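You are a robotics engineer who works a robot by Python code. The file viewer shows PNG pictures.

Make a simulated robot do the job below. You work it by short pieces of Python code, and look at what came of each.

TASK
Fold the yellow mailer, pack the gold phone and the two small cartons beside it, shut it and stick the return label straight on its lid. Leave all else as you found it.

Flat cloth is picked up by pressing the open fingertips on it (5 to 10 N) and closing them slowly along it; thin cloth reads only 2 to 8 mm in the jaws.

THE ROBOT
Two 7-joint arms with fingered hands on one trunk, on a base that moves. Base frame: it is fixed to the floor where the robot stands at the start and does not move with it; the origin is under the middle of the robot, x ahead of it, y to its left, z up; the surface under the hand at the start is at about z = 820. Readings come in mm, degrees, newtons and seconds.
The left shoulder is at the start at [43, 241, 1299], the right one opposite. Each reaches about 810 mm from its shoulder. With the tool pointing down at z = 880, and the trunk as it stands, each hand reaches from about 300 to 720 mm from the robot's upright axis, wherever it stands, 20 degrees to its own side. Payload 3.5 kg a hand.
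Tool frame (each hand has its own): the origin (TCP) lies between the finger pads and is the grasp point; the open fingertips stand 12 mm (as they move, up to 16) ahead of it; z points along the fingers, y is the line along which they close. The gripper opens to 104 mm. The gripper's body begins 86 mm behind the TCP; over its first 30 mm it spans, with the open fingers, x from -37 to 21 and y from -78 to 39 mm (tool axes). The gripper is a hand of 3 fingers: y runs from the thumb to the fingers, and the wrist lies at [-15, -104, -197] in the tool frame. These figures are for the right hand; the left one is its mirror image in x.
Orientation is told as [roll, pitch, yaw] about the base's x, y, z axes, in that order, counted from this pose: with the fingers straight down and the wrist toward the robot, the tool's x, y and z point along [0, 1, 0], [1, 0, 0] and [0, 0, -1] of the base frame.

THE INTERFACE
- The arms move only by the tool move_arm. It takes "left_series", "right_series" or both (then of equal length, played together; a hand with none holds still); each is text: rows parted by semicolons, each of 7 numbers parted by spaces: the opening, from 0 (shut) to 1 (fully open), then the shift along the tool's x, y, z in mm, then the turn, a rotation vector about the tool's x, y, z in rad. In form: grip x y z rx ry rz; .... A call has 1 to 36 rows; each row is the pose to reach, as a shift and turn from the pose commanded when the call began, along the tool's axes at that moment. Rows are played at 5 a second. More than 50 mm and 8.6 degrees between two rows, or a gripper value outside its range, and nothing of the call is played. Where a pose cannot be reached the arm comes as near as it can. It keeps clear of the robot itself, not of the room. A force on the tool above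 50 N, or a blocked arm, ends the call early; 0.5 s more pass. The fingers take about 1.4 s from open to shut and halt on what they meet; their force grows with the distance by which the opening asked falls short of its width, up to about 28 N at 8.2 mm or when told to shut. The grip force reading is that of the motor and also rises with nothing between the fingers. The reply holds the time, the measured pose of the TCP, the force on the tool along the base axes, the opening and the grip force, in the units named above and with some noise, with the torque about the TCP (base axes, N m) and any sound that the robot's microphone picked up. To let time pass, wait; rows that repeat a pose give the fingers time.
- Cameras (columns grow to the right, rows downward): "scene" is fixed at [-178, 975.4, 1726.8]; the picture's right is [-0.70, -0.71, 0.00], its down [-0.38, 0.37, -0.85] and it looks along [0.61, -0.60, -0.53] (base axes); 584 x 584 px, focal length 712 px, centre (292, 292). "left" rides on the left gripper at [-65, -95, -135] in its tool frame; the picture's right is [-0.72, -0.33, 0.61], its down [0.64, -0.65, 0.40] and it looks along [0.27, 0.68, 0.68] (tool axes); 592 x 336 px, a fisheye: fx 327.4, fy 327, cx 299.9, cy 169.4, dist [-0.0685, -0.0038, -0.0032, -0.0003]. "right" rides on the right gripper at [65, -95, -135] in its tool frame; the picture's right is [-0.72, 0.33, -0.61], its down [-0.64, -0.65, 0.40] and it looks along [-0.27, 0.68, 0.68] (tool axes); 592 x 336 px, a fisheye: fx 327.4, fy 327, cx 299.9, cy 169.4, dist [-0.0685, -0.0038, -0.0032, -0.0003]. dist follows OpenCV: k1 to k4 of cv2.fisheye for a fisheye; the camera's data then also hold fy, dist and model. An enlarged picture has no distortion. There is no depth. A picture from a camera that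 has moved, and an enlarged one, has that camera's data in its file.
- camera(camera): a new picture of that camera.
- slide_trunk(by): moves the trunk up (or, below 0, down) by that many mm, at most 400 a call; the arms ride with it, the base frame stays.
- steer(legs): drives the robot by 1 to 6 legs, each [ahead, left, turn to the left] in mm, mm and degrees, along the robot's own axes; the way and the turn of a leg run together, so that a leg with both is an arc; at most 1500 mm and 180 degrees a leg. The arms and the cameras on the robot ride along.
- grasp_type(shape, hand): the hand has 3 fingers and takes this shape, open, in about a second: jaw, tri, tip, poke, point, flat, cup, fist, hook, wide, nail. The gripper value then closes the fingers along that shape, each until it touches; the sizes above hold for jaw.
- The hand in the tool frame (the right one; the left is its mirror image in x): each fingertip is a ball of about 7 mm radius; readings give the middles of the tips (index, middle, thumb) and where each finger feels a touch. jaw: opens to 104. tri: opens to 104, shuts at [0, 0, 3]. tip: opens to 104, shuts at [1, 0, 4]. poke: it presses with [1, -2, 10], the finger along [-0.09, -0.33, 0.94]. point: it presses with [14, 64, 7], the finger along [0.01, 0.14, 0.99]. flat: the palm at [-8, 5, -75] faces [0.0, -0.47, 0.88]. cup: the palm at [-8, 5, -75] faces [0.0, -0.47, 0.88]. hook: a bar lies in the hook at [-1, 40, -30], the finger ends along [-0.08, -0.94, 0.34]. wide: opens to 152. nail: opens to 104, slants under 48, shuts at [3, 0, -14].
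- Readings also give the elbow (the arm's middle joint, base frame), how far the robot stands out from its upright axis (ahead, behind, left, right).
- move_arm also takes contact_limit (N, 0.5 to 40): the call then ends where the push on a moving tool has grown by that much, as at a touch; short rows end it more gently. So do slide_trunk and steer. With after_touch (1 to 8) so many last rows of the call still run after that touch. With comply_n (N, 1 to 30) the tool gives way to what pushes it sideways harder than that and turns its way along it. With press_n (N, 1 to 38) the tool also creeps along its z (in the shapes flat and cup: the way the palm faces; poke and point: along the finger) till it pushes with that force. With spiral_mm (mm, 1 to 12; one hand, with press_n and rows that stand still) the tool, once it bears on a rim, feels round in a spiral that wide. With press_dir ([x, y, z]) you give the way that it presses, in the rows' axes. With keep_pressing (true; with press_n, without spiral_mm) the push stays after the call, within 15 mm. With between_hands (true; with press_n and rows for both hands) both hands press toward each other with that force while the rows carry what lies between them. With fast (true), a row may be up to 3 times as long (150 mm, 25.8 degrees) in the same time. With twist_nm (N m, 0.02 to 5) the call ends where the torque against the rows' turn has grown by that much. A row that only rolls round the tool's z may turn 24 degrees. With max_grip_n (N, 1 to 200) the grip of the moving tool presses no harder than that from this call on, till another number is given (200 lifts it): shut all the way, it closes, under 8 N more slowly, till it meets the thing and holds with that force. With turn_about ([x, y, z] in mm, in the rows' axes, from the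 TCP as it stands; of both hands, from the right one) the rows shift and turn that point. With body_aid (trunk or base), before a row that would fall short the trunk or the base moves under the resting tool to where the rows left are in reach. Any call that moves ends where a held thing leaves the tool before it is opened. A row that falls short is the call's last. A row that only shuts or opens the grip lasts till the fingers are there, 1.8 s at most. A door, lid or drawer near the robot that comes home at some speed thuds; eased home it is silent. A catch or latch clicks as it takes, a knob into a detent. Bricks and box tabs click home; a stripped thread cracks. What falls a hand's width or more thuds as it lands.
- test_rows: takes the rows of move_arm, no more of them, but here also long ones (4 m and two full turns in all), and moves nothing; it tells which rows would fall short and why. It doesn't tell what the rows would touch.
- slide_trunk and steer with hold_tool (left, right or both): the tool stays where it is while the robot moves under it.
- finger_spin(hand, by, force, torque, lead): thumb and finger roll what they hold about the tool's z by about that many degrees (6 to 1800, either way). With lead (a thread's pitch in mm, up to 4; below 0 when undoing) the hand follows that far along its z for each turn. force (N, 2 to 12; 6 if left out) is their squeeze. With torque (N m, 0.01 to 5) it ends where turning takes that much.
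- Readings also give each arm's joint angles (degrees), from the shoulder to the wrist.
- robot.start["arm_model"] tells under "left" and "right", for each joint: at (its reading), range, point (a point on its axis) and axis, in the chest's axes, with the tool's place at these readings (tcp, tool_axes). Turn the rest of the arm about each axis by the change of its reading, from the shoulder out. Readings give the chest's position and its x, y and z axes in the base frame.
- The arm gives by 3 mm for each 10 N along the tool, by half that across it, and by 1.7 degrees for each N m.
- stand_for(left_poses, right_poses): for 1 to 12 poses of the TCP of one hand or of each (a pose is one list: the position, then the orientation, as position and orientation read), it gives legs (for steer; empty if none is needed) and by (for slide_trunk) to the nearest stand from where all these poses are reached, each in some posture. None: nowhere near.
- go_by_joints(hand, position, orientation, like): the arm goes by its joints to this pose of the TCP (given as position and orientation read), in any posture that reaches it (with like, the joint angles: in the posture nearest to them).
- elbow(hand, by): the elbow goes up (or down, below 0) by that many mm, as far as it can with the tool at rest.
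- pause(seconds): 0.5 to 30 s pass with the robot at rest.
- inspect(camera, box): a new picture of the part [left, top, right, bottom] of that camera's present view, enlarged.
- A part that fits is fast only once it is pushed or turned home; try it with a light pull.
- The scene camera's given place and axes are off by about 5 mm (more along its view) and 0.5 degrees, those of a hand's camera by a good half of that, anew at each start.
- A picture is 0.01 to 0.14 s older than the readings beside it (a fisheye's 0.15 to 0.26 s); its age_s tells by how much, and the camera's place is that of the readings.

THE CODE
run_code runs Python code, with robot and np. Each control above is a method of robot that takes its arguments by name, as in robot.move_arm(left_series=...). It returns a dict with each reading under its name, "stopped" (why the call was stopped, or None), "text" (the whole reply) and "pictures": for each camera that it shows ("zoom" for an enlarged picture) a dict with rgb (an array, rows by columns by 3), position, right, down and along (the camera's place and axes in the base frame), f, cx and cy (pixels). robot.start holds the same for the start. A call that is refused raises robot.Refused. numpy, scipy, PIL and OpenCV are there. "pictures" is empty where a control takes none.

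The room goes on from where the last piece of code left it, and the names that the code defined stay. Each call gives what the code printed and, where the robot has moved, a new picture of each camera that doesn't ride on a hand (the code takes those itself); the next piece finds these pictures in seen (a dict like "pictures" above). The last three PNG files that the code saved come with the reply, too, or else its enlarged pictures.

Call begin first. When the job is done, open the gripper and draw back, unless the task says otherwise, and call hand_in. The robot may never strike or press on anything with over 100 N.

Request:
begin()

```text
The code runs in /workdir/runs/start0.
time_s: 0.0
left_position: [413.5, 258.4, 1085.9]
left_orientation: [0.0, 0.0, -0.1]
left_contact_force: [0.3, 0.1, -0.5]
left_ft_torque: [0.05, -0.01, -0.02]
left_opening: 103.8
left_finger_force: 0.1
left_shape: jaw
left_fingertips: [[-5.2, 58.6, 3.3], [11.0, 58.8, 3.6], [-0.4, -58.9, 1.3]]
left_joint angles: [26.0, 27.0, -5.6, 136.7, 27.0, -115.1, 25.5]
left_elbow: [168.9, 374.9, 1061.3]
right_position: [470.1, -50.2, 1086.3]
right_orientation: [0.0, -0.1, 0.0]
right_contact_force: [0.7, 0.0, 0.3]
right_ft_torque: [-0.03, -0.02, -0.05]
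right_opening: 103.4
right_finger_force: 0.1
right_shape: jaw
right_fingertips: [[5.6, 58.0, 3.4], [-11.4, 59.4, 3.9], [0.1, -59.4, 2.4]]
right_joint angles: [45.7, 3.1, -39.3, 113.3, 6.1, -115.2, 41.7]
right_elbow: [259.0, -237.4, 1091.1]
trunk travel left (down, up): [-394.0, 360.0]
robot x, y, heading: [0.5, 0.1, 0.2]
stands out: [546.0, 240.0, 442.0, 309.0]
chest position: [23.4, 0.7, 1299.4]
chest axes: [[0.9979, 0.0, -0.0645], [0.0, 1.0, 0.0], [0.0645, 0.0, 0.9979]]
at 0 s; pictures: scene
```

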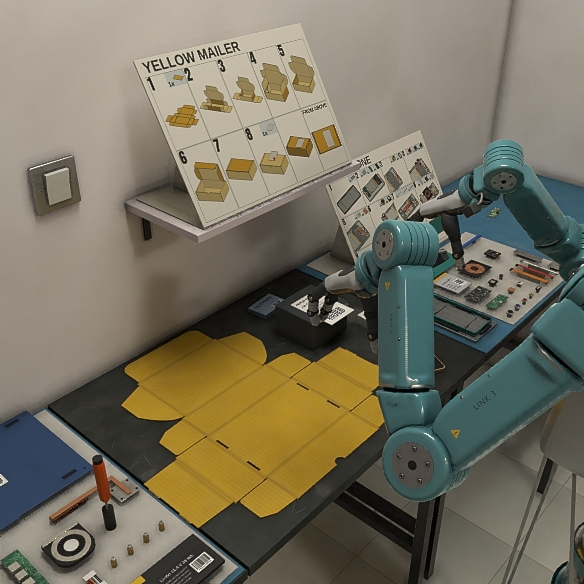

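```python
from PIL import Image
import cv2
def save(p,name,scale=1):
    a = p['rgb'] if isinstance(p,dict) else p
    im=Image.fromarray(np.asarray(a).astype(np.uint8))
    if scale!=1: im=im.resize((int(im.width*scale),int(im.height*scale)),Image.LANCZOS)
    im.save(name)
r=robot.inspect(camera='scene',box=[130,15,360,245]); save(r['pictures']['zoom'],'a.png'); print(r['text'])
print({k:v for k,v in r['pictures']['zoom'].items() if k!='rgb'}, r['pictures']['zoom']['rgb'].shape)
r=robot.inspect(camera='scene',box=[110,280,410,580]); save(r['pictures']['zoom'],'b.png')
r=robot.camera(camera='left'); save(r['pictures']['left'],'c.png',2)
print({k:v for k,v in r['pictures']['left'].items() if k!='rgb'})
print(robot.start.keys()); print(robot.start['arm_model'])
```

```text
2.54 times; it has an f, cx and cy of its own
{'position': array([-178. ,  975.4, 1726.8]), 'right': array([-0.7014, -0.7127,  0.    ]), 'down': array([-0.3766,  0.3706, -0.849 ]), 'along': array([ 0.6051, -0.5955, -0.5283]), 'f': 1808.1, 'cx': 411.3, 'cy': 703.3, 'age_s': 0.098} (584, 584, 3)
{'position': array([ 319.4,  193.7, 1219.2]), 'right': array([-0.3253, -0.7185, -0.6148]), 'down': array([-0.653 ,  0.641 , -0.4035]), 'along': array([ 0.684 ,  0.2701, -0.6776]), 'f': 327.4, 'cx': 299.9, 'cy': 169.4, 'fy': 327.0, 'dist': array([-0.0685, -0.0038, -0.0032, -0.0003]), 'model': 'fisheye', 'age_s': 0.222}
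dict_keys(['stopped', 'text', 'time_s', 'left_position', 'left_orientation', 'left_contact_force', 'left_ft_torque', 'left_opening', 'left_finger_force', 'left_shape', 'left_fingertips', 'left_joint angles', 'left_elbow', 'right_position', 'right_orientation', 'right_contact_force', 'right_ft_torque', 'right_opening', 'right_finger_force', 'right_shape', 'right_fingertips', 'right_joint angles', 'right_elbow', 'trunk travel left (down, up)', 'robot x, y, heading', 'stands out', 'chest position', 'chest axes', 'pictures', 'arm_model'])
{'left': {'at': [26.0, 26.97, -5.63, 136.69, 27.04, -115.12, 25.52], 'range': [[-66.0, 170.0], [-23.0, 147.0], [-147.0, 147.0], [2.0, 144.0], [-164.0, 164.0], [-115.0, 115.0], [-172.0, 172.0]], 'point': [[20.0, 173.5, 0.0], [20.0, 240.5, 0.0], [55.3, 281.6, -72.5], [164.1, 374.8, -230.2], [221.4, 347.2, -161.6], [286.3, 273.3, 0.2], [322.1, 273.3, -41.5]], 'axis': [[0.0, -1.0, 0.0], [0.8988, 0.0, 0.4383], [-0.3906, -0.4535, 0.8011], [0.1096, -0.8869, -0.4487], [-0.3426, 0.3901, -0.8547], [-0.3266, -0.9025, -0.281], [-0.6521, -0.0001, 0.7581]], 'slides': [False, False, False, False, False, False, False], 'tcp': [403.2, 258.2, -189.9], 'tool_axes': [[-0.0001, 1.0, 0.0], [0.9979, 0.0001, 0.0645], [0.0645, 0.0, -0.9979]]}, 'right': {'at': [45.7, 3.06, -39.33, 113.32, 6.13, -115.15, 41.67], 'range': [[-66.0, 170.0], [-23.0, 147.0], [-147.0, 147.0], [2.0, 144.0], [-164.0, 164.0], [-115.0, 115.0], [-172.0, 172.0]], 'point': [[20.0, -173.5, 0.0], [20.0, -240.5, 0.0], [84.7, -245.4, -63.1], [251.8, -238.4, -195.1], [298.0, -179.0, -139.5], [342.6, -65.0, 4.9], [378.4, -65.0, -36.9]], 'axis': [[0.0, -1.0, 0.0], [-0.6984, 0.0, -0.7157], [0.7146, -0.0534, -0.6974], [0.4131, -0.7724, 0.4824], [0.2355, 0.6023, 0.7628], [0.5047, -0.7465, 0.4336], [0.6517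, 0.0001, -0.7585]], 'slides': [False, False, False, False, False, False, False], 'tcp': [459.4, -49.9, -185.3], 'tool_axes': [[-0.0006, 1.0, -0.0004], [0.9979, 0.0006, 0.064], [0.064, -0.0003, -0.9979]]}}
at 0 s; pictures: a.png, b.png, c.png
```

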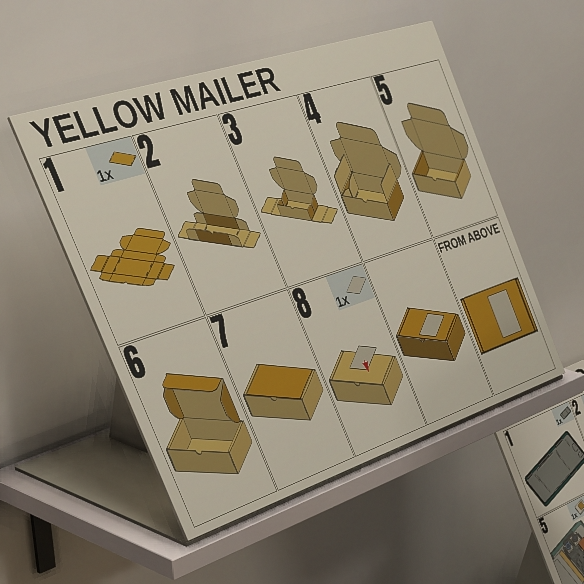

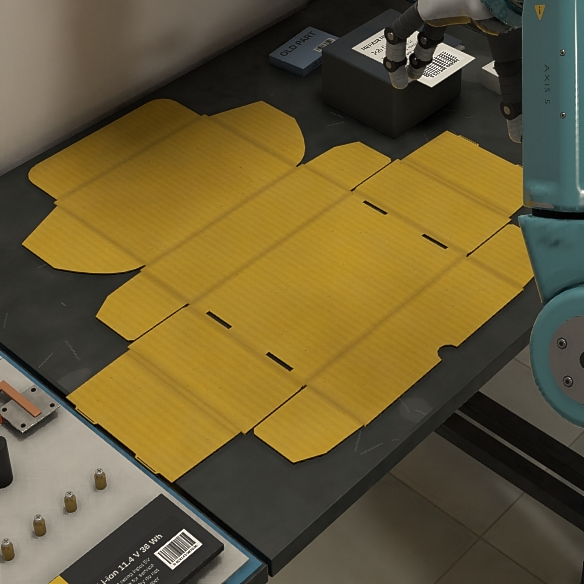

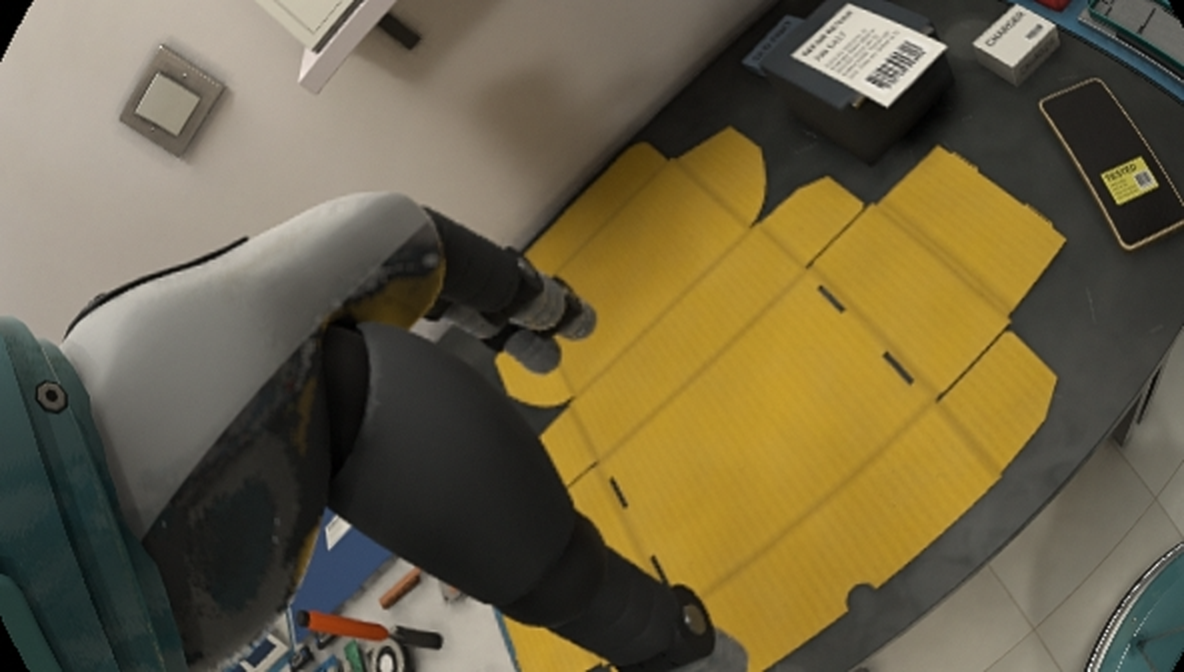

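```python
r=robot.inspect(camera='scene',box=[155,65,255,165]); save(r['pictures']['zoom'],'a.png',1.5)
r=robot.inspect(camera='scene',box=[228,35,328,135]); save(r['pictures']['zoom'],'b.png',1.5)
r=robot.inspect(camera='scene',box=[180,120,280,220]); save(r['pictures']['zoom'],'c.png',1.5)
```

```text
at 0 s; pictures: a.png, b.png, c.png
```

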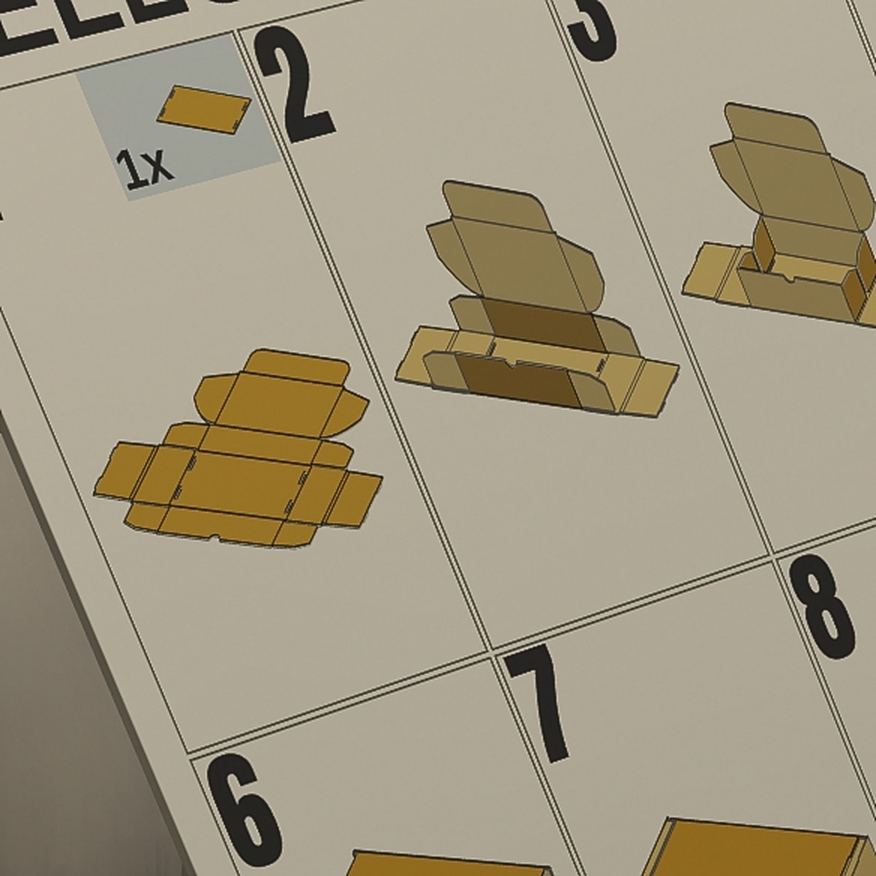

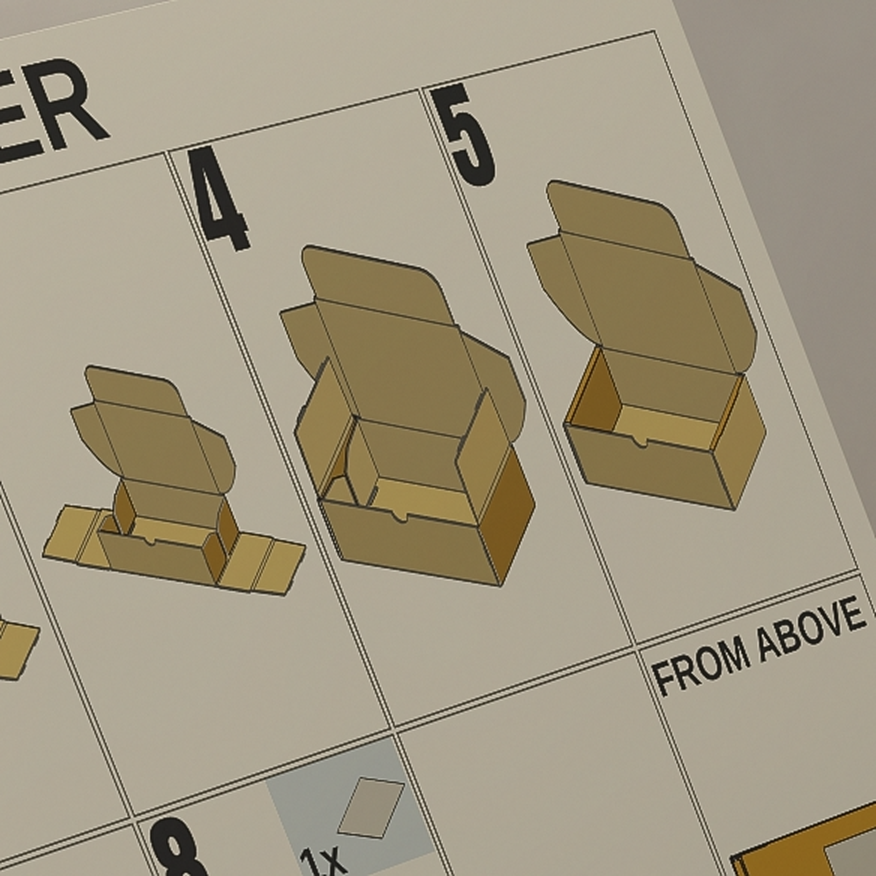

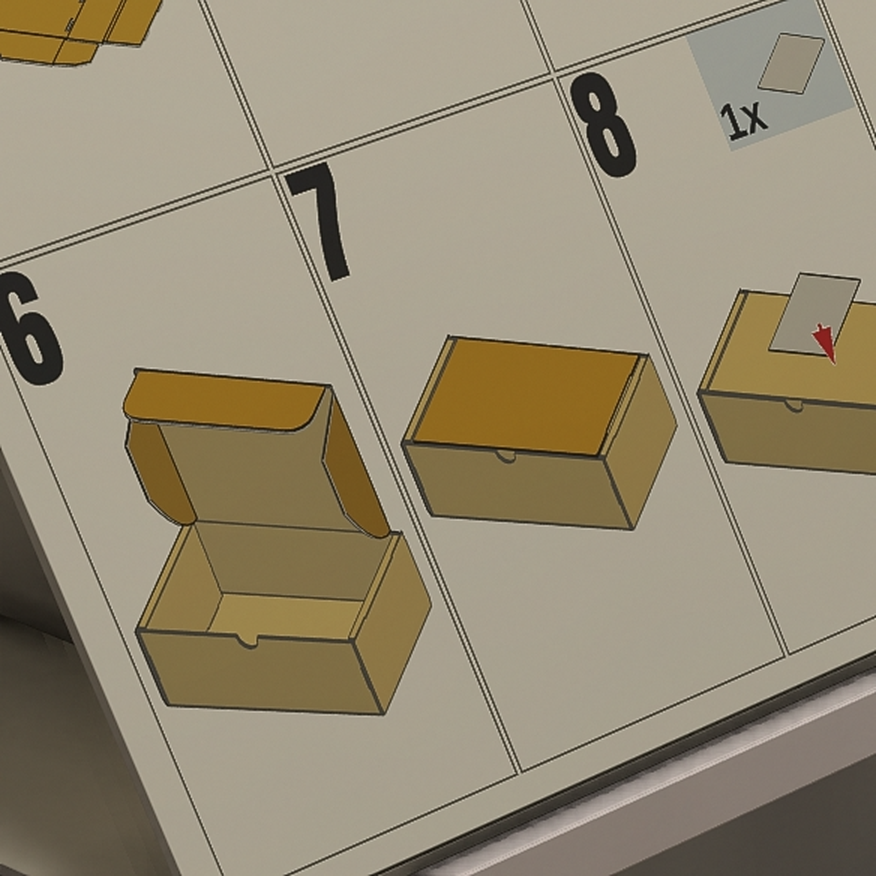

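```python
r=robot.inspect(camera='scene',box=[252,95,352,195]); save(r['pictures']['zoom'],'a.png',1.5)
r=robot.camera(camera='right'); save(r['pictures']['right'],'b.png',2)
r=robot.inspect(camera='left',box=[360,0,592,140]); save(r['pictures']['zoom'],'c.png',1.5)
print({k:v for k,v in r['pictures']['zoom'].items() if k!='rgb'}, r['pictures']['zoom']['rgb'].shape)
```

```text
{'position': array([ 319.4,  193.7, 1219.2]), 'right': array([-0.3253, -0.7185, -0.6148]), 'down': array([-0.653 ,  0.641 , -0.4035]), 'along': array([ 0.684 ,  0.2701, -0.6776]), 'f': 288.4, 'cx': -26.6, 'cy': 618.2, 'age_s': 0.222} (592, 592, 3)
at 0 s; pictures: a.png, b.png, c.png
```

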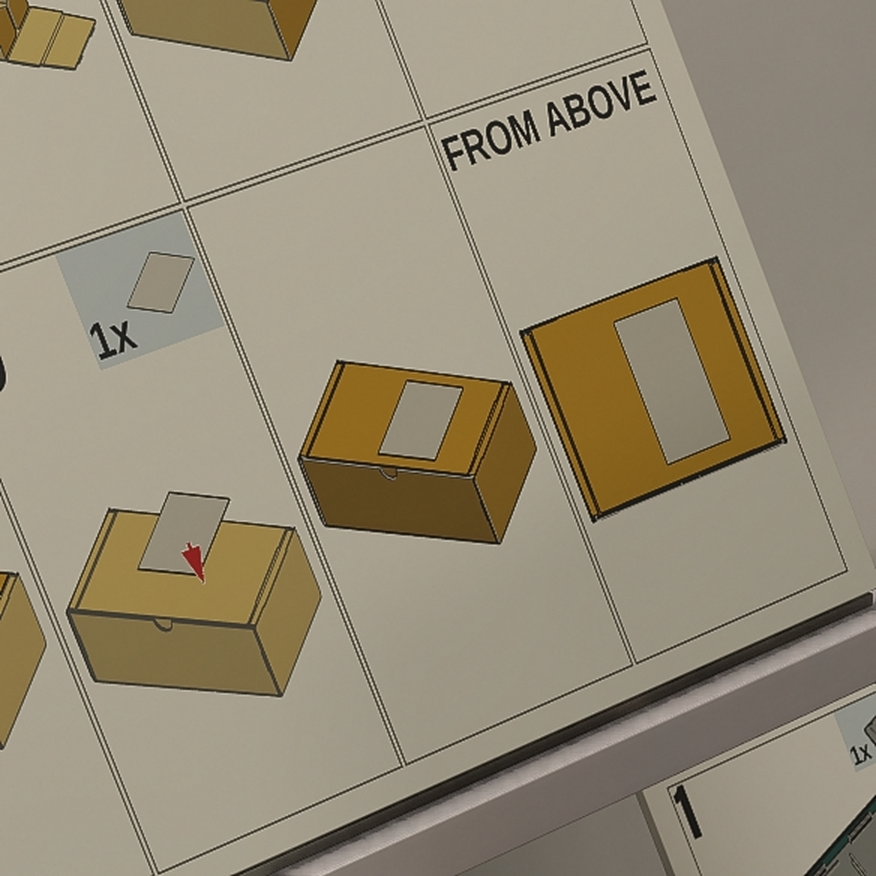

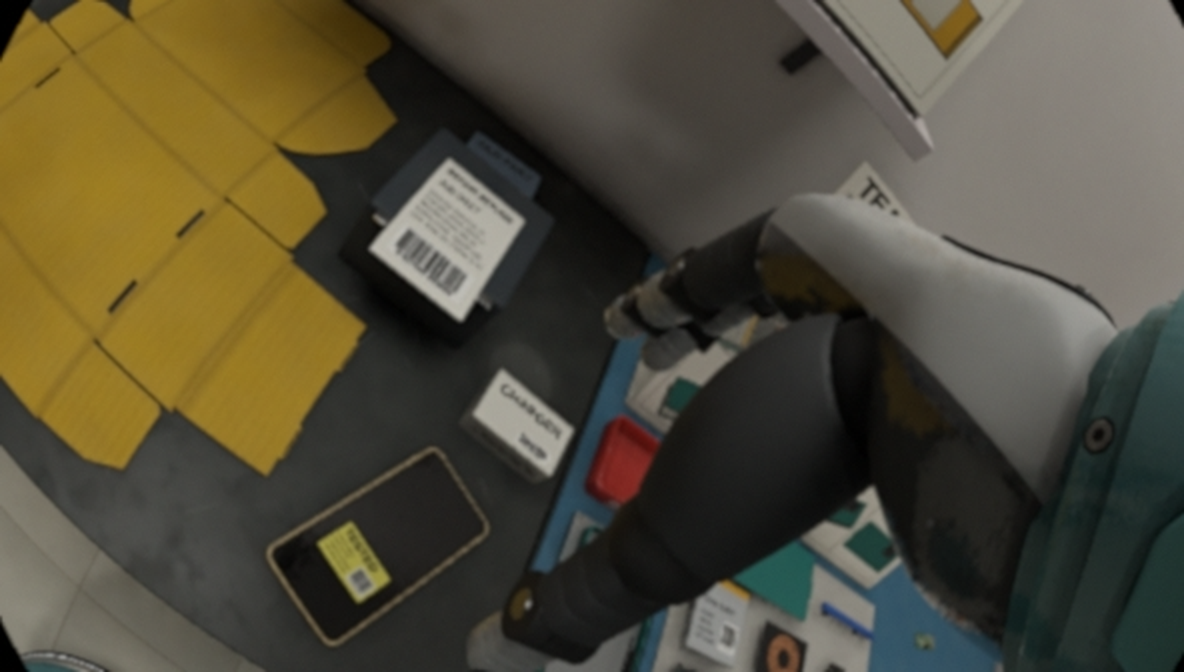

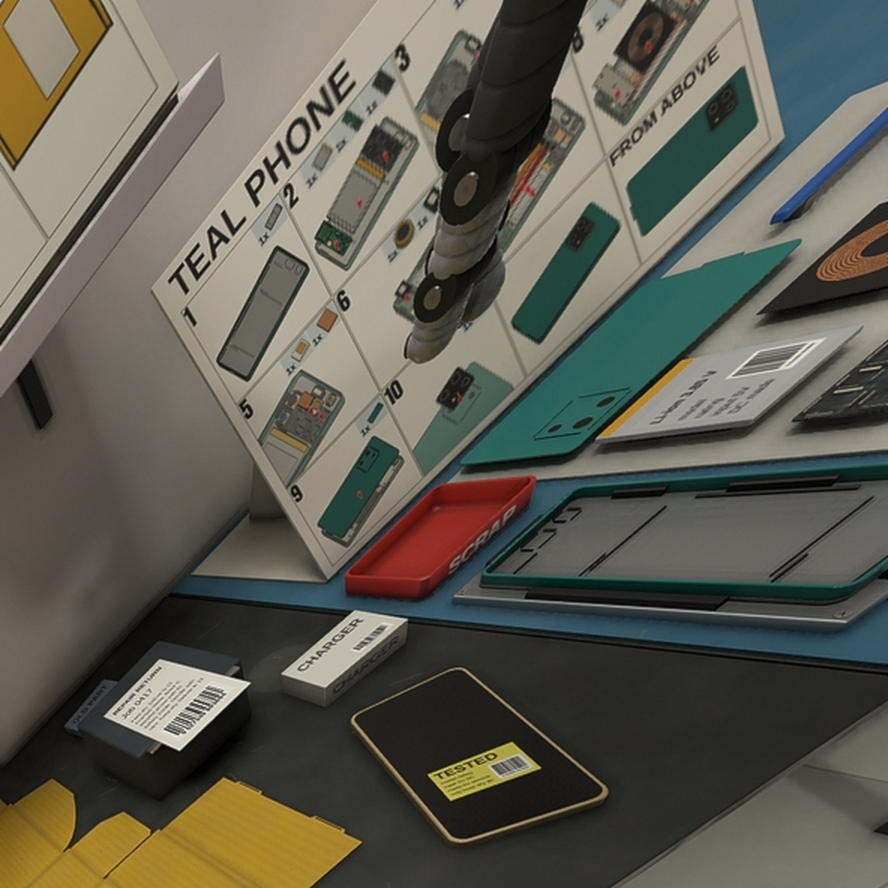

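```python
lib = r'''
import numpy as np, cv2, time
from PIL import Image, ImageDraw
from scipy.spatial.transform import Rotation as Rot, Slerp
R0=np.array([[0,1,0],[1,0,0],[0,0,-1.]]).T
def ori2R(o): return Rot.from_euler('xyz',o,degrees=True).as_matrix()@R0
def R2ori(R): return Rot.from_matrix(R@R0.T).as_euler('xyz',degrees=True)
def A(*a): return np.array(a,float)
def unit(v): v=np.asarray(v,float); return v/np.linalg.norm(v)
def rot(ax,deg): return Rot.from_rotvec(unit(ax)*np.radians(deg)).as_matrix()
def save(p,name,scale=1):
    a = p['rgb'] if isinstance(p,dict) else p
    im=Image.fromarray(np.asarray(a).astype(np.uint8))
    if scale!=1: im=im.resize((int(im.width*scale),int(im.height*scale)),Image.LANCZOS)
    im.save(name)
def camR(c):
    M=np.array([c['right'],c['down'],c['along']],float)
    u,s,vt=np.linalg.svd(M); return u@vt
def proj(c,P):
    P=np.asarray(P,float); q=(P-np.asarray(c['position']))@camR(c).T
    x,y,z=q[...,0],q[...,1],q[...,2]
    if c.get('model')=='fisheye':
        r=np.hypot(x,y)+1e-9; th=np.arctan2(r,z); k=c['dist']
        td=th*(1+k[0]*th**2+k[1]*th**4+k[2]*th**6+k[3]*th**8)
        td=np.where(th>1.4,50,td)
        return np.stack([c['f']*td*x/r+c['cx'],c['fy']*td*y/r+c['cy']],-1)
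    z=np.where(z<1,1e-3,z)
    return np.stack([c['f']*x/z+c['cx'],c['f']*y/z+c['cy']],-1)
def ray(c,uv):
    u,v=uv
    if c.get('model')=='fisheye':
        a=(u-c['cx'])/c['f']; b=(v-c['cy'])/c['fy']; td=np.hypot(a,b)+1e-12; th=td; k=c['dist']
        for _ in range(30): th=td/(1+k[0]*th**2+k[1]*th**4+k[2]*th**6+k[3]*th**8)
        d=A(np.sin(th)*a/td,np.sin(th)*b/td,np.cos(th))
    else: d=unit([(u-c['cx'])/c['f'],(v-c['cy'])/c['f'],1])
    return camR(c).T@d
def onz(c,uv,z):
    d=ray(c,uv); p=np.asarray(c['position'],float); return p+d*(z-p[2])/d[2]
def onplane(c,uv,p0,n):
    d=ray(c,uv); p=np.asarray(c['position'],float); return p+d*((np.asarray(p0)-p)@n)/(d@n)
def tri(obs):
    M=np.zeros((3,3)); b=np.zeros(3)
    for c,uv in obs:
        d=ray(c,uv); Q=np.eye(3)-np.outer(d,d); M+=Q; b+=Q@np.asarray(c['position'])
    P=np.linalg.solve(M,b)
    return P,[round(float(np.linalg.norm(np.cross(P-c['position'],ray(c,uv)))),1) for c,uv in obs]
def ortho(c,z,xr,yr,s=2,grid=50):
    xs=np.arange(xr[1],xr[0],-1/s); ys=np.arange(yr[1],yr[0],-1/s)
    Y,X=np.meshgrid(ys,xs); P=np.stack([X,Y,np.full_like(X,z)],-1)
    uv=proj(c,P).astype(np.float32)
    im=cv2.remap(np.ascontiguousarray(c['rgb']).astype(np.uint8),uv[...,0]-.0,uv[...,1]-.0,cv2.INTER_CUBIC)
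    if grid:
        ov=im.copy()
        for x in range(int(np.ceil(xr[0]/grid))*grid,int(xr[1]),grid):
            v=int(round((xr[1]-x)*s)); cv2.line(ov,(0,v),(im.shape[1],v),(0,255,255),1)
        for y in range(int(np.ceil(yr[0]/grid))*grid,int(yr[1]),grid):
            u=int(round((yr[1]-y)*s)); cv2.line(ov,(u,0),(u,im.shape[0]),(0,255,255),1)
        im=cv2.addWeighted(im,.7,ov,.3,0)
        for x in range(int(np.ceil(xr[0]/grid))*grid,int(xr[1]),grid):
            cv2.putText(im,str(x),(2,int((xr[1]-x)*s)-2),0,.4,(0,255,255),1)
        for y in range(int(np.ceil(yr[0]/grid))*grid,int(yr[1]),grid):
            cv2.putText(im,str(y),(int((yr[1]-y)*s)+2,12),0,.4,(0,255,255),1)
    return im
'''
open('lib.py','w').write(lib); exec(lib)
L0=robot.camera(camera='left')['pictures']['left']; Rr0=robot.camera(camera='right')['pictures']['right']
S0=robot.inspect(camera='scene',box=[110,280,410,580])['pictures']['zoom']
save(ortho(L0,820,(250,820),(-200,600),1.5),'a.png')
save(ortho(Rr0,820,(250,820),(-200,600),1.5),'b.png')
save(ortho(S0,820,(250,820),(-200,600),1.5),'c.png')
```

```text
at 0 s; pictures: a.png, b.png, c.png
```

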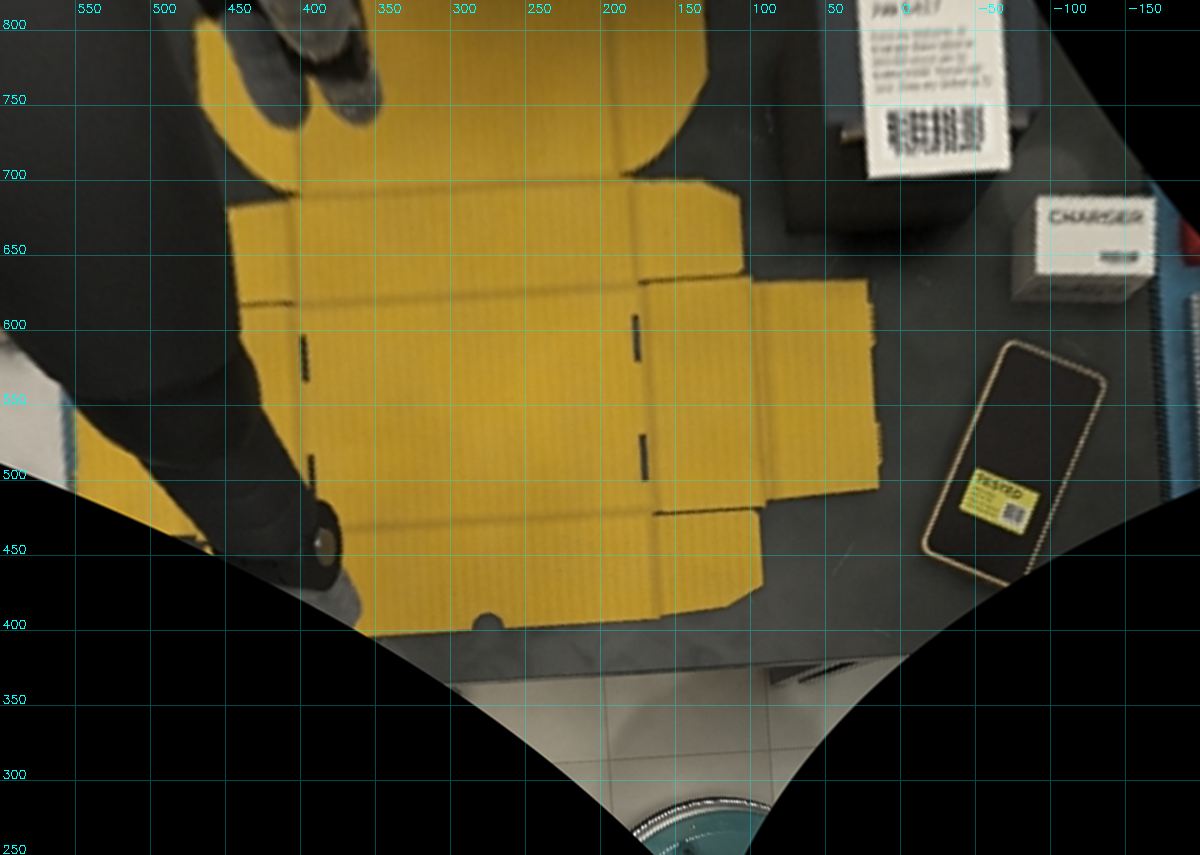

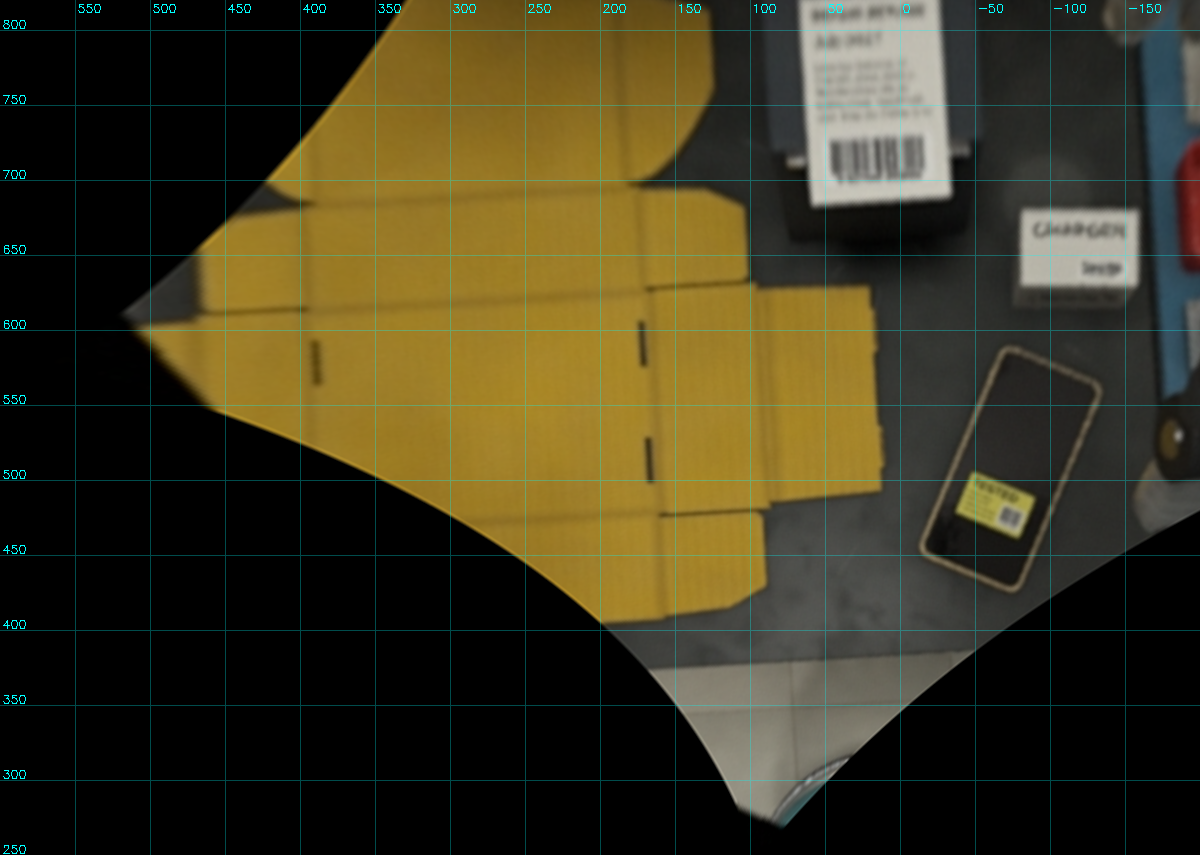

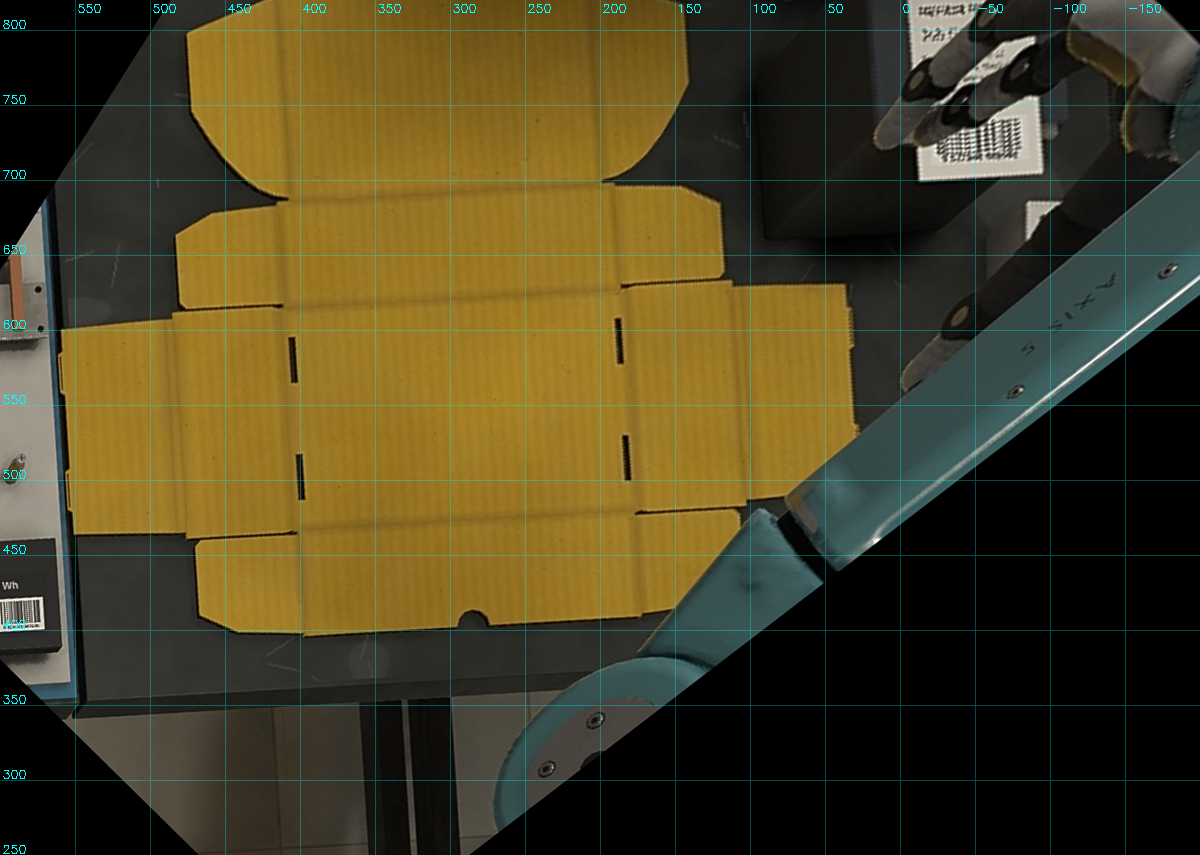

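```python
r=robot.inspect(camera='scene',box=[135,440,235,540]); Za=r['pictures']['zoom']; save(Za,'a.png',1.5)
r=robot.inspect(camera='scene',box=[115,320,225,430]); Zb=r['pictures']['zoom']; save(Zb,'b.png',1.5)
r=robot.inspect(camera='left',box=[400,60,540,200]); Zc=r['pictures']['zoom']; save(Zc,'c.png',1.5)
S=robot.start['pictures']['scene']
print('shelf corner L', tri([(S,(197,236)),(L0,(299/2,80/2))]))
print('shelf corner R', tri([(S,(360,164)),(Rr0,(932/2,148/2))]))
print('switch', tri([(S,(57,186)),(L0,(167/2,104/2))]))
```

```text
shelf corner L (array([ 721.2395488 ,  320.31865019, 1161.96484479]), [4.9, 4.9])
shelf corner R (array([ 750.37047453, -146.41879391, 1154.81867705]), [4.7, 4.7])
switch (array([ 906.69344589,  468.96371968, 1242.25940899]), [4.1, 4.1])
at 0 s; pictures: a.png, b.png, c.png
```

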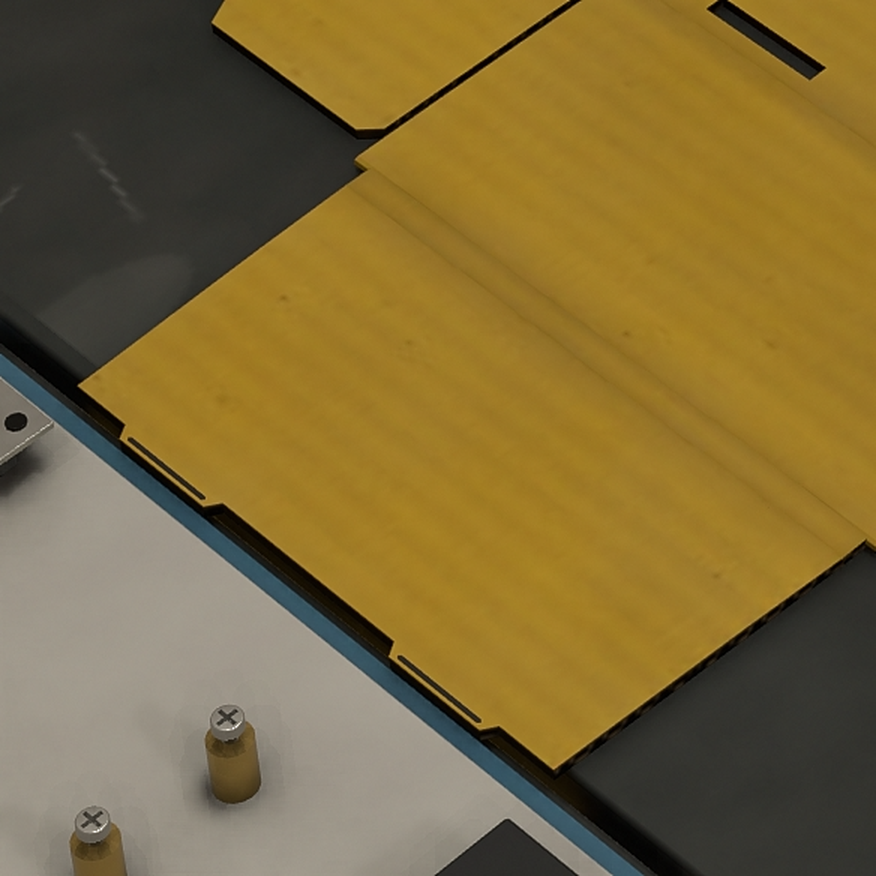

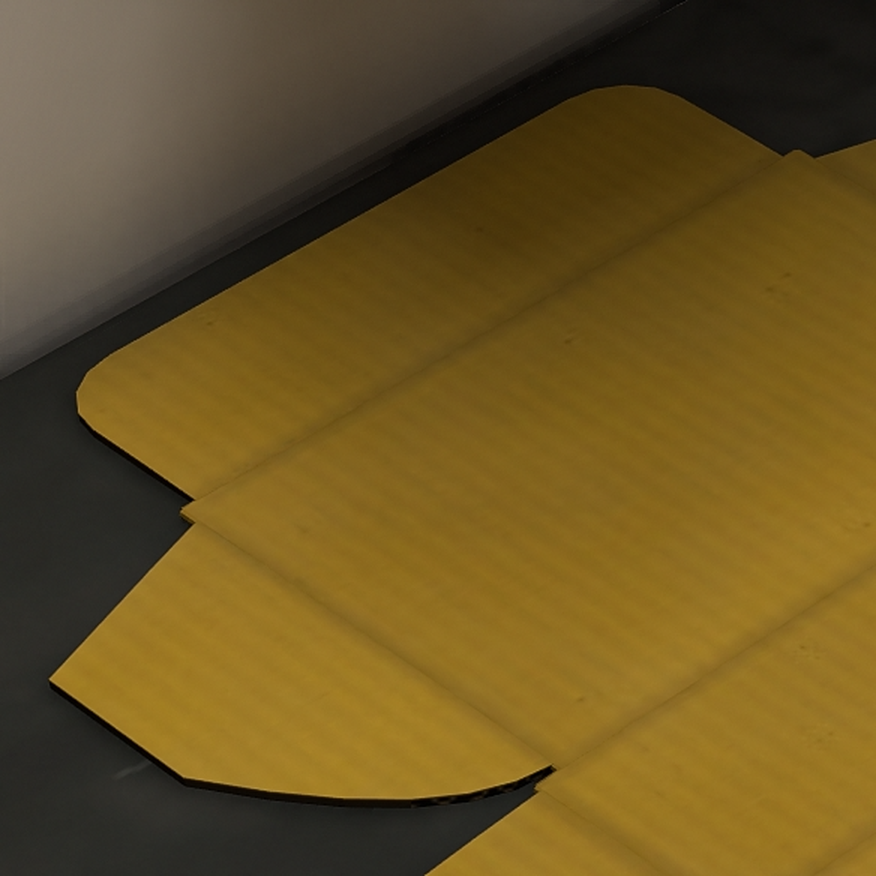

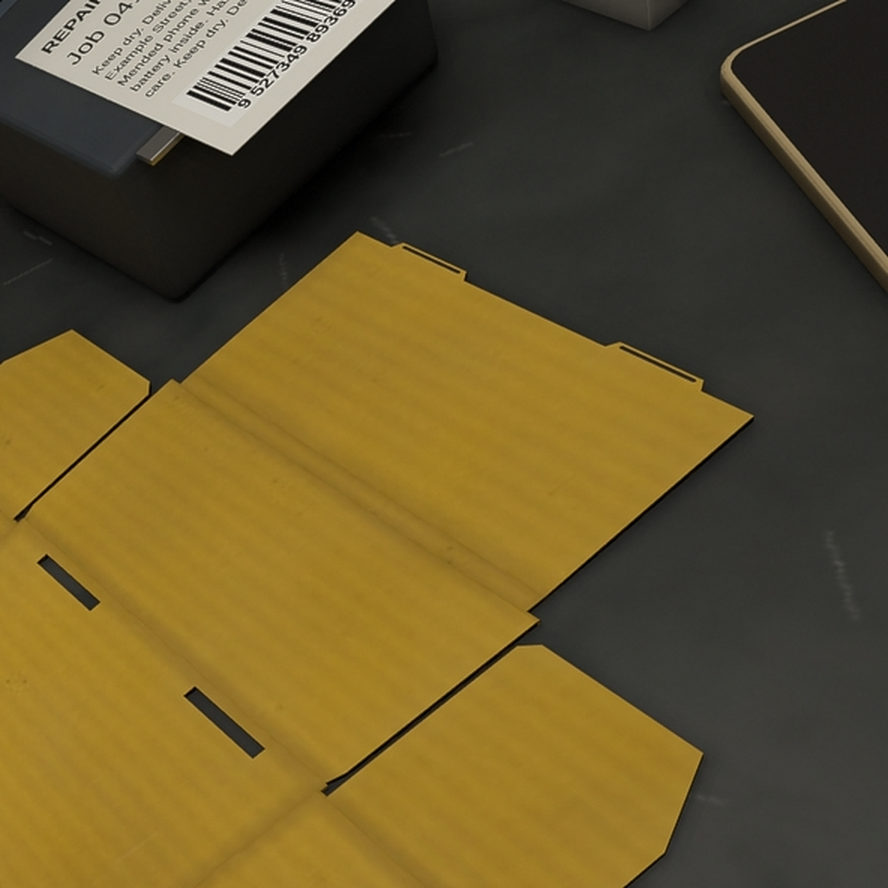

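```python
lib2 = r'''
ST={'last':robot.start}
def upd(r):
    if 'left_position' in r: ST['last']=r
    return r
def pose(h,r=None):
    r=r or ST['last']; return np.array(r[h+'_position'],float), ori2R(r[h+'_orientation'])
GR={'left':1.0,'right':1.0}
def brief(r=None,hands=('left','right')):
    r=r or ST['last']
    if r.get('stopped'): print('STOPPED:',r['stopped'])
    for h in hands:
        print(h[0].upper(),'p',r[h+'_position'],'o',r[h+'_orientation'],'F',r[h+'_contact_force'],'op',r[h+'_opening'],'gf',r[h+'_finger_force'],'q',[int(round(x)) for x in r[h+'_joint angles']])
    known=('time_s','left_','right_','trunk','robot x','stands out','chest')
    for l in r['text'].split('\n'):
        if not l.startswith(known) or 'touch' in l: print('  >',l)
def interp(p0,Ra,g0,wps,step,astep):
    out=[];segs=[]
    for w in wps:
        p1=np.asarray(w[0],float) if w[0] is not None else p0
        Rb=w[1] if len(w)>1 and w[1] is not None else Ra
        g1=w[2] if len(w)>2 and w[2] is not None else g0
        ang=np.degrees(Rot.from_matrix(Ra.T@Rb).magnitude())
        segs.append((p0,Ra,g0,p1,Rb,g1,max(1,int(np.ceil(np.linalg.norm(p1-p0)/step-1e-6)),int(np.ceil(ang/astep-1e-6)))))
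        p0,Ra,g0=p1,Rb,g1
    return segs
def expand(segs,ns=None):
    out=[]
    for i,(p0,Ra,g0,p1,Rb,g1,n) in enumerate(segs):
        if ns: n=ns[i]
        rv=Rot.from_matrix(Ra.T@Rb).as_rotvec()
        for k in range(1,n+1):
            t=k/n; out.append((p0+(p1-p0)*t,Ra@Rot.from_rotvec(rv*t).as_matrix(),g0+(g1-g0)*t))
    return out
def rows(base,pts):
    p0,Ra=base; s=[]
    for p,R,g in pts:
        d=Ra.T@(p-p0); rv=Rot.from_matrix(Ra.T@R).as_rotvec()
        s.append('%.4f %.2f %.2f %.2f %.5f %.5f %.5f'%(min(1,max(0,g)),*d,*rv))
    return '; '.join(s)
CMD={}
def cbase(h):
    return CMD[h] if h in CMD else pose(h)
def resync(*hs):
    for h in (hs or ('left','right')): CMD.pop(h,None)
def mv(L=None,R=None,step=25,astep=6,hold=0,quiet=False,test=False,**kw):
    W={h:w for h,w in (('left',L),('right',R)) if w is not None}
    for h in W:
        if isinstance(W[h],tuple): W[h]=[W[h]]
    segs={h:interp(*cbase(h),GR[h],W[h],step,astep) for h in W}
    ns=None
    if len(W)==2:
        assert len(W['left'])==len(W['right'])
        ns=[max(a[-1],b[-1]) for a,b in zip(segs['left'],segs['right'])]
    pts={h:expand(segs[h],ns) for h in W}
    for h in W: pts[h]+= [pts[h][-1]]*hold
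    N=len(list(pts.values())[0])
    if test:
        idx=np.unique(np.linspace(0,N-1,min(N,36)).round().astype(int))
        r=robot.test_rows(**{h+'_series':rows(cbase(h),[pts[h][i] for i in idx]) for h in W}); print(r['text']); return r
    for i in range(0,N,36):
        r=upd(robot.move_arm(**{h+'_series':rows(cbase(h),pts[h][i:i+36]) for h in W},**kw))
        bad=False
        for h in W:
            p,Rm,g=pts[h][i:i+36][-1]
            if r.get('stopped') or any(k in kw for k in ('press_n','comply_n')):
                CMD.pop(h,None)
                if not r.get('stopped'): GR[h]=g
                else:
                    pm=pose(h)[0]; j=int(np.argmin([np.linalg.norm(q[0]-pm) for q in pts[h][i:i+36]])); GR[h]=pts[h][i:i+36][j][2]
            else:
                GR[h]=g; CMD[h]=(p,Rm)
                pm,Rmm=pose(h); e=np.linalg.norm(pm-p); ea=np.degrees(Rot.from_matrix(Rmm.T@Rm).magnitude())
                if e>6 or ea>3:
                    print('!! off',h,round(e,1),'mm',round(ea,1),'deg'); bad=True
                    if np.linalg.norm(r[h+'_contact_force'])<4: CMD.pop(h,None)
        if r.get('stopped') or bad: break
    if not quiet or r.get('stopped'): brief(r,tuple(W))
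    return r
def shape(h,s):
    r=upd(robot.grasp_type(shape=s,hand=h)); GR[h]=1.0; return r
def cam(n): return robot.camera(camera=n)['pictures'][n]
def zoom(n,box): return robot.inspect(camera=n,box=[int(b) for b in box])['pictures']['zoom']
def zoomat(n,P,half=50,c=None):
    c=c or cam(n); u,v=proj(c,P); H,Wd=c['rgb'].shape[:2]
    u=min(max(u,half),Wd-half); v=min(max(v,half),H-half)
    return zoom(n,[u-half,v-half,u+half,v+half])
AM=robot.start['arm_model']
def chest(r=None):
    r=r or ST['last']; return np.array(r['chest position'],float), np.array(r['chest axes'],float).T
def fk(h,q,ch=None):
    m=AM[h]; cp,cR=ch or chest(); Rt=cR.copy(); t=cp.copy(); pts=[]; axs=[]
    for i in range(7):
        a=np.array(m['axis'][i]); p=np.array(m['point'][i])
        pts.append(Rt@p+t); axs.append(Rt@a)
        Ri=rot(a,q[i]-m['at'][i]); t=t+Rt@(p-Ri@p); Rt=Rt@Ri
    return Rt@np.array(m['tcp'])+t, Rt@np.array(m['tool_axes']).T, np.array(pts), np.array(axs)
def ik(h,p,R,q0,ch=None,it=60):
    rg=np.array(AM[h]['range']); q=np.array(q0,float)
    for _ in range(it):
        pp,RR,pts,axs=fk(h,q,ch)
        e=np.r_[p-pp,200*Rot.from_matrix(R@RR.T).as_rotvec()]
        if np.linalg.norm(e)<.3: break
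        J=np.vstack([np.cross(axs,pp-pts).T,200*axs.T])
        act=np.ones(7,bool)
        for _2 in range(3):
            Ja=J*act; dq=np.degrees(Ja.T@np.linalg.solve(Ja@Ja.T+200*np.eye(6),e))
            lim=((q<=rg[:,0]+1e-6)&(dq<0))|((q>=rg[:,1]-1e-6)&(dq>0))
            if not lim.any(): break
            act&=~lim
        dq*=min(1,15/(np.abs(dq).max()+1e-9)); q=np.clip(q+dq,rg[:,0],rg[:,1])
    return q,float(np.linalg.norm(e))
'''
open('lib2.py','w').write(lib2); exec(lib2)
print(fk('left',robot.start['left_joint angles']))
print(fk('right',robot.start['right_joint angles'])[2])
# triangulate right inner panel corners: Zc (x1.5) and scene
Sz=zoom('scene',[280,330,390,440]); save(Sz,'a.png',1.5)
Rz=zoom('right',[20,80,200,260]); save(Rz,'b.png',1.5)
```

```text
(array([ 413.65023643,  259.27421345, 1084.07741845]), array([[-8.61789885e-04,  9.99963814e-01,  9.79249202e-04],
       [ 9.99999392e-01,  8.61318701e-04,  6.89357498e-04],
       [ 6.94963640e-04,  9.79842832e-04, -9.99963943e-01]]), array([[  43.358     ,  174.2       , 1298.11      ],
       [  43.358     ,  241.2       , 1298.11      ],
       [  73.89945079,  282.34221584, 1223.50532059],
       [ 172.27958261,  375.65477088, 1059.17093508],
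       [ 233.87374356,  348.06788608, 1123.94632205],
       [ 309.05259438,  274.15877038, 1281.22622868],
       [ 342.13075214,  274.21418192, 1237.33709946]]), array([[ 0.        , -1.        ,  0.        ],
       [ 0.92518287,  0.        ,  0.37940697],
       [-0.33801865, -0.4539666 ,  0.82439158],
       [ 0.08109579, -0.88670922, -0.45508037],
       [-0.39689766,  0.39014842, -0.83083774],
       [-0.34284516, -0.90273295, -0.26011283],
       [-0.60261463, -0.00110872,  0.79797812]]))
[[  43.358      -172.8        1298.11      ]
 [  43.358      -239.8        1298.11      ]
 [ 103.84987619 -244.76309268 1230.9719184 ]
 [ 262.09489842 -237.92257817 1088.47445287]
 [ 311.85699798 -178.55604001 1140.94656712]
 [ 365.82687903  -64.56503412 1282.11673131]
 [ 398.83006733  -64.66417354 1238.0763783 ]]
at 0 s; pictures: a.png, b.png
```

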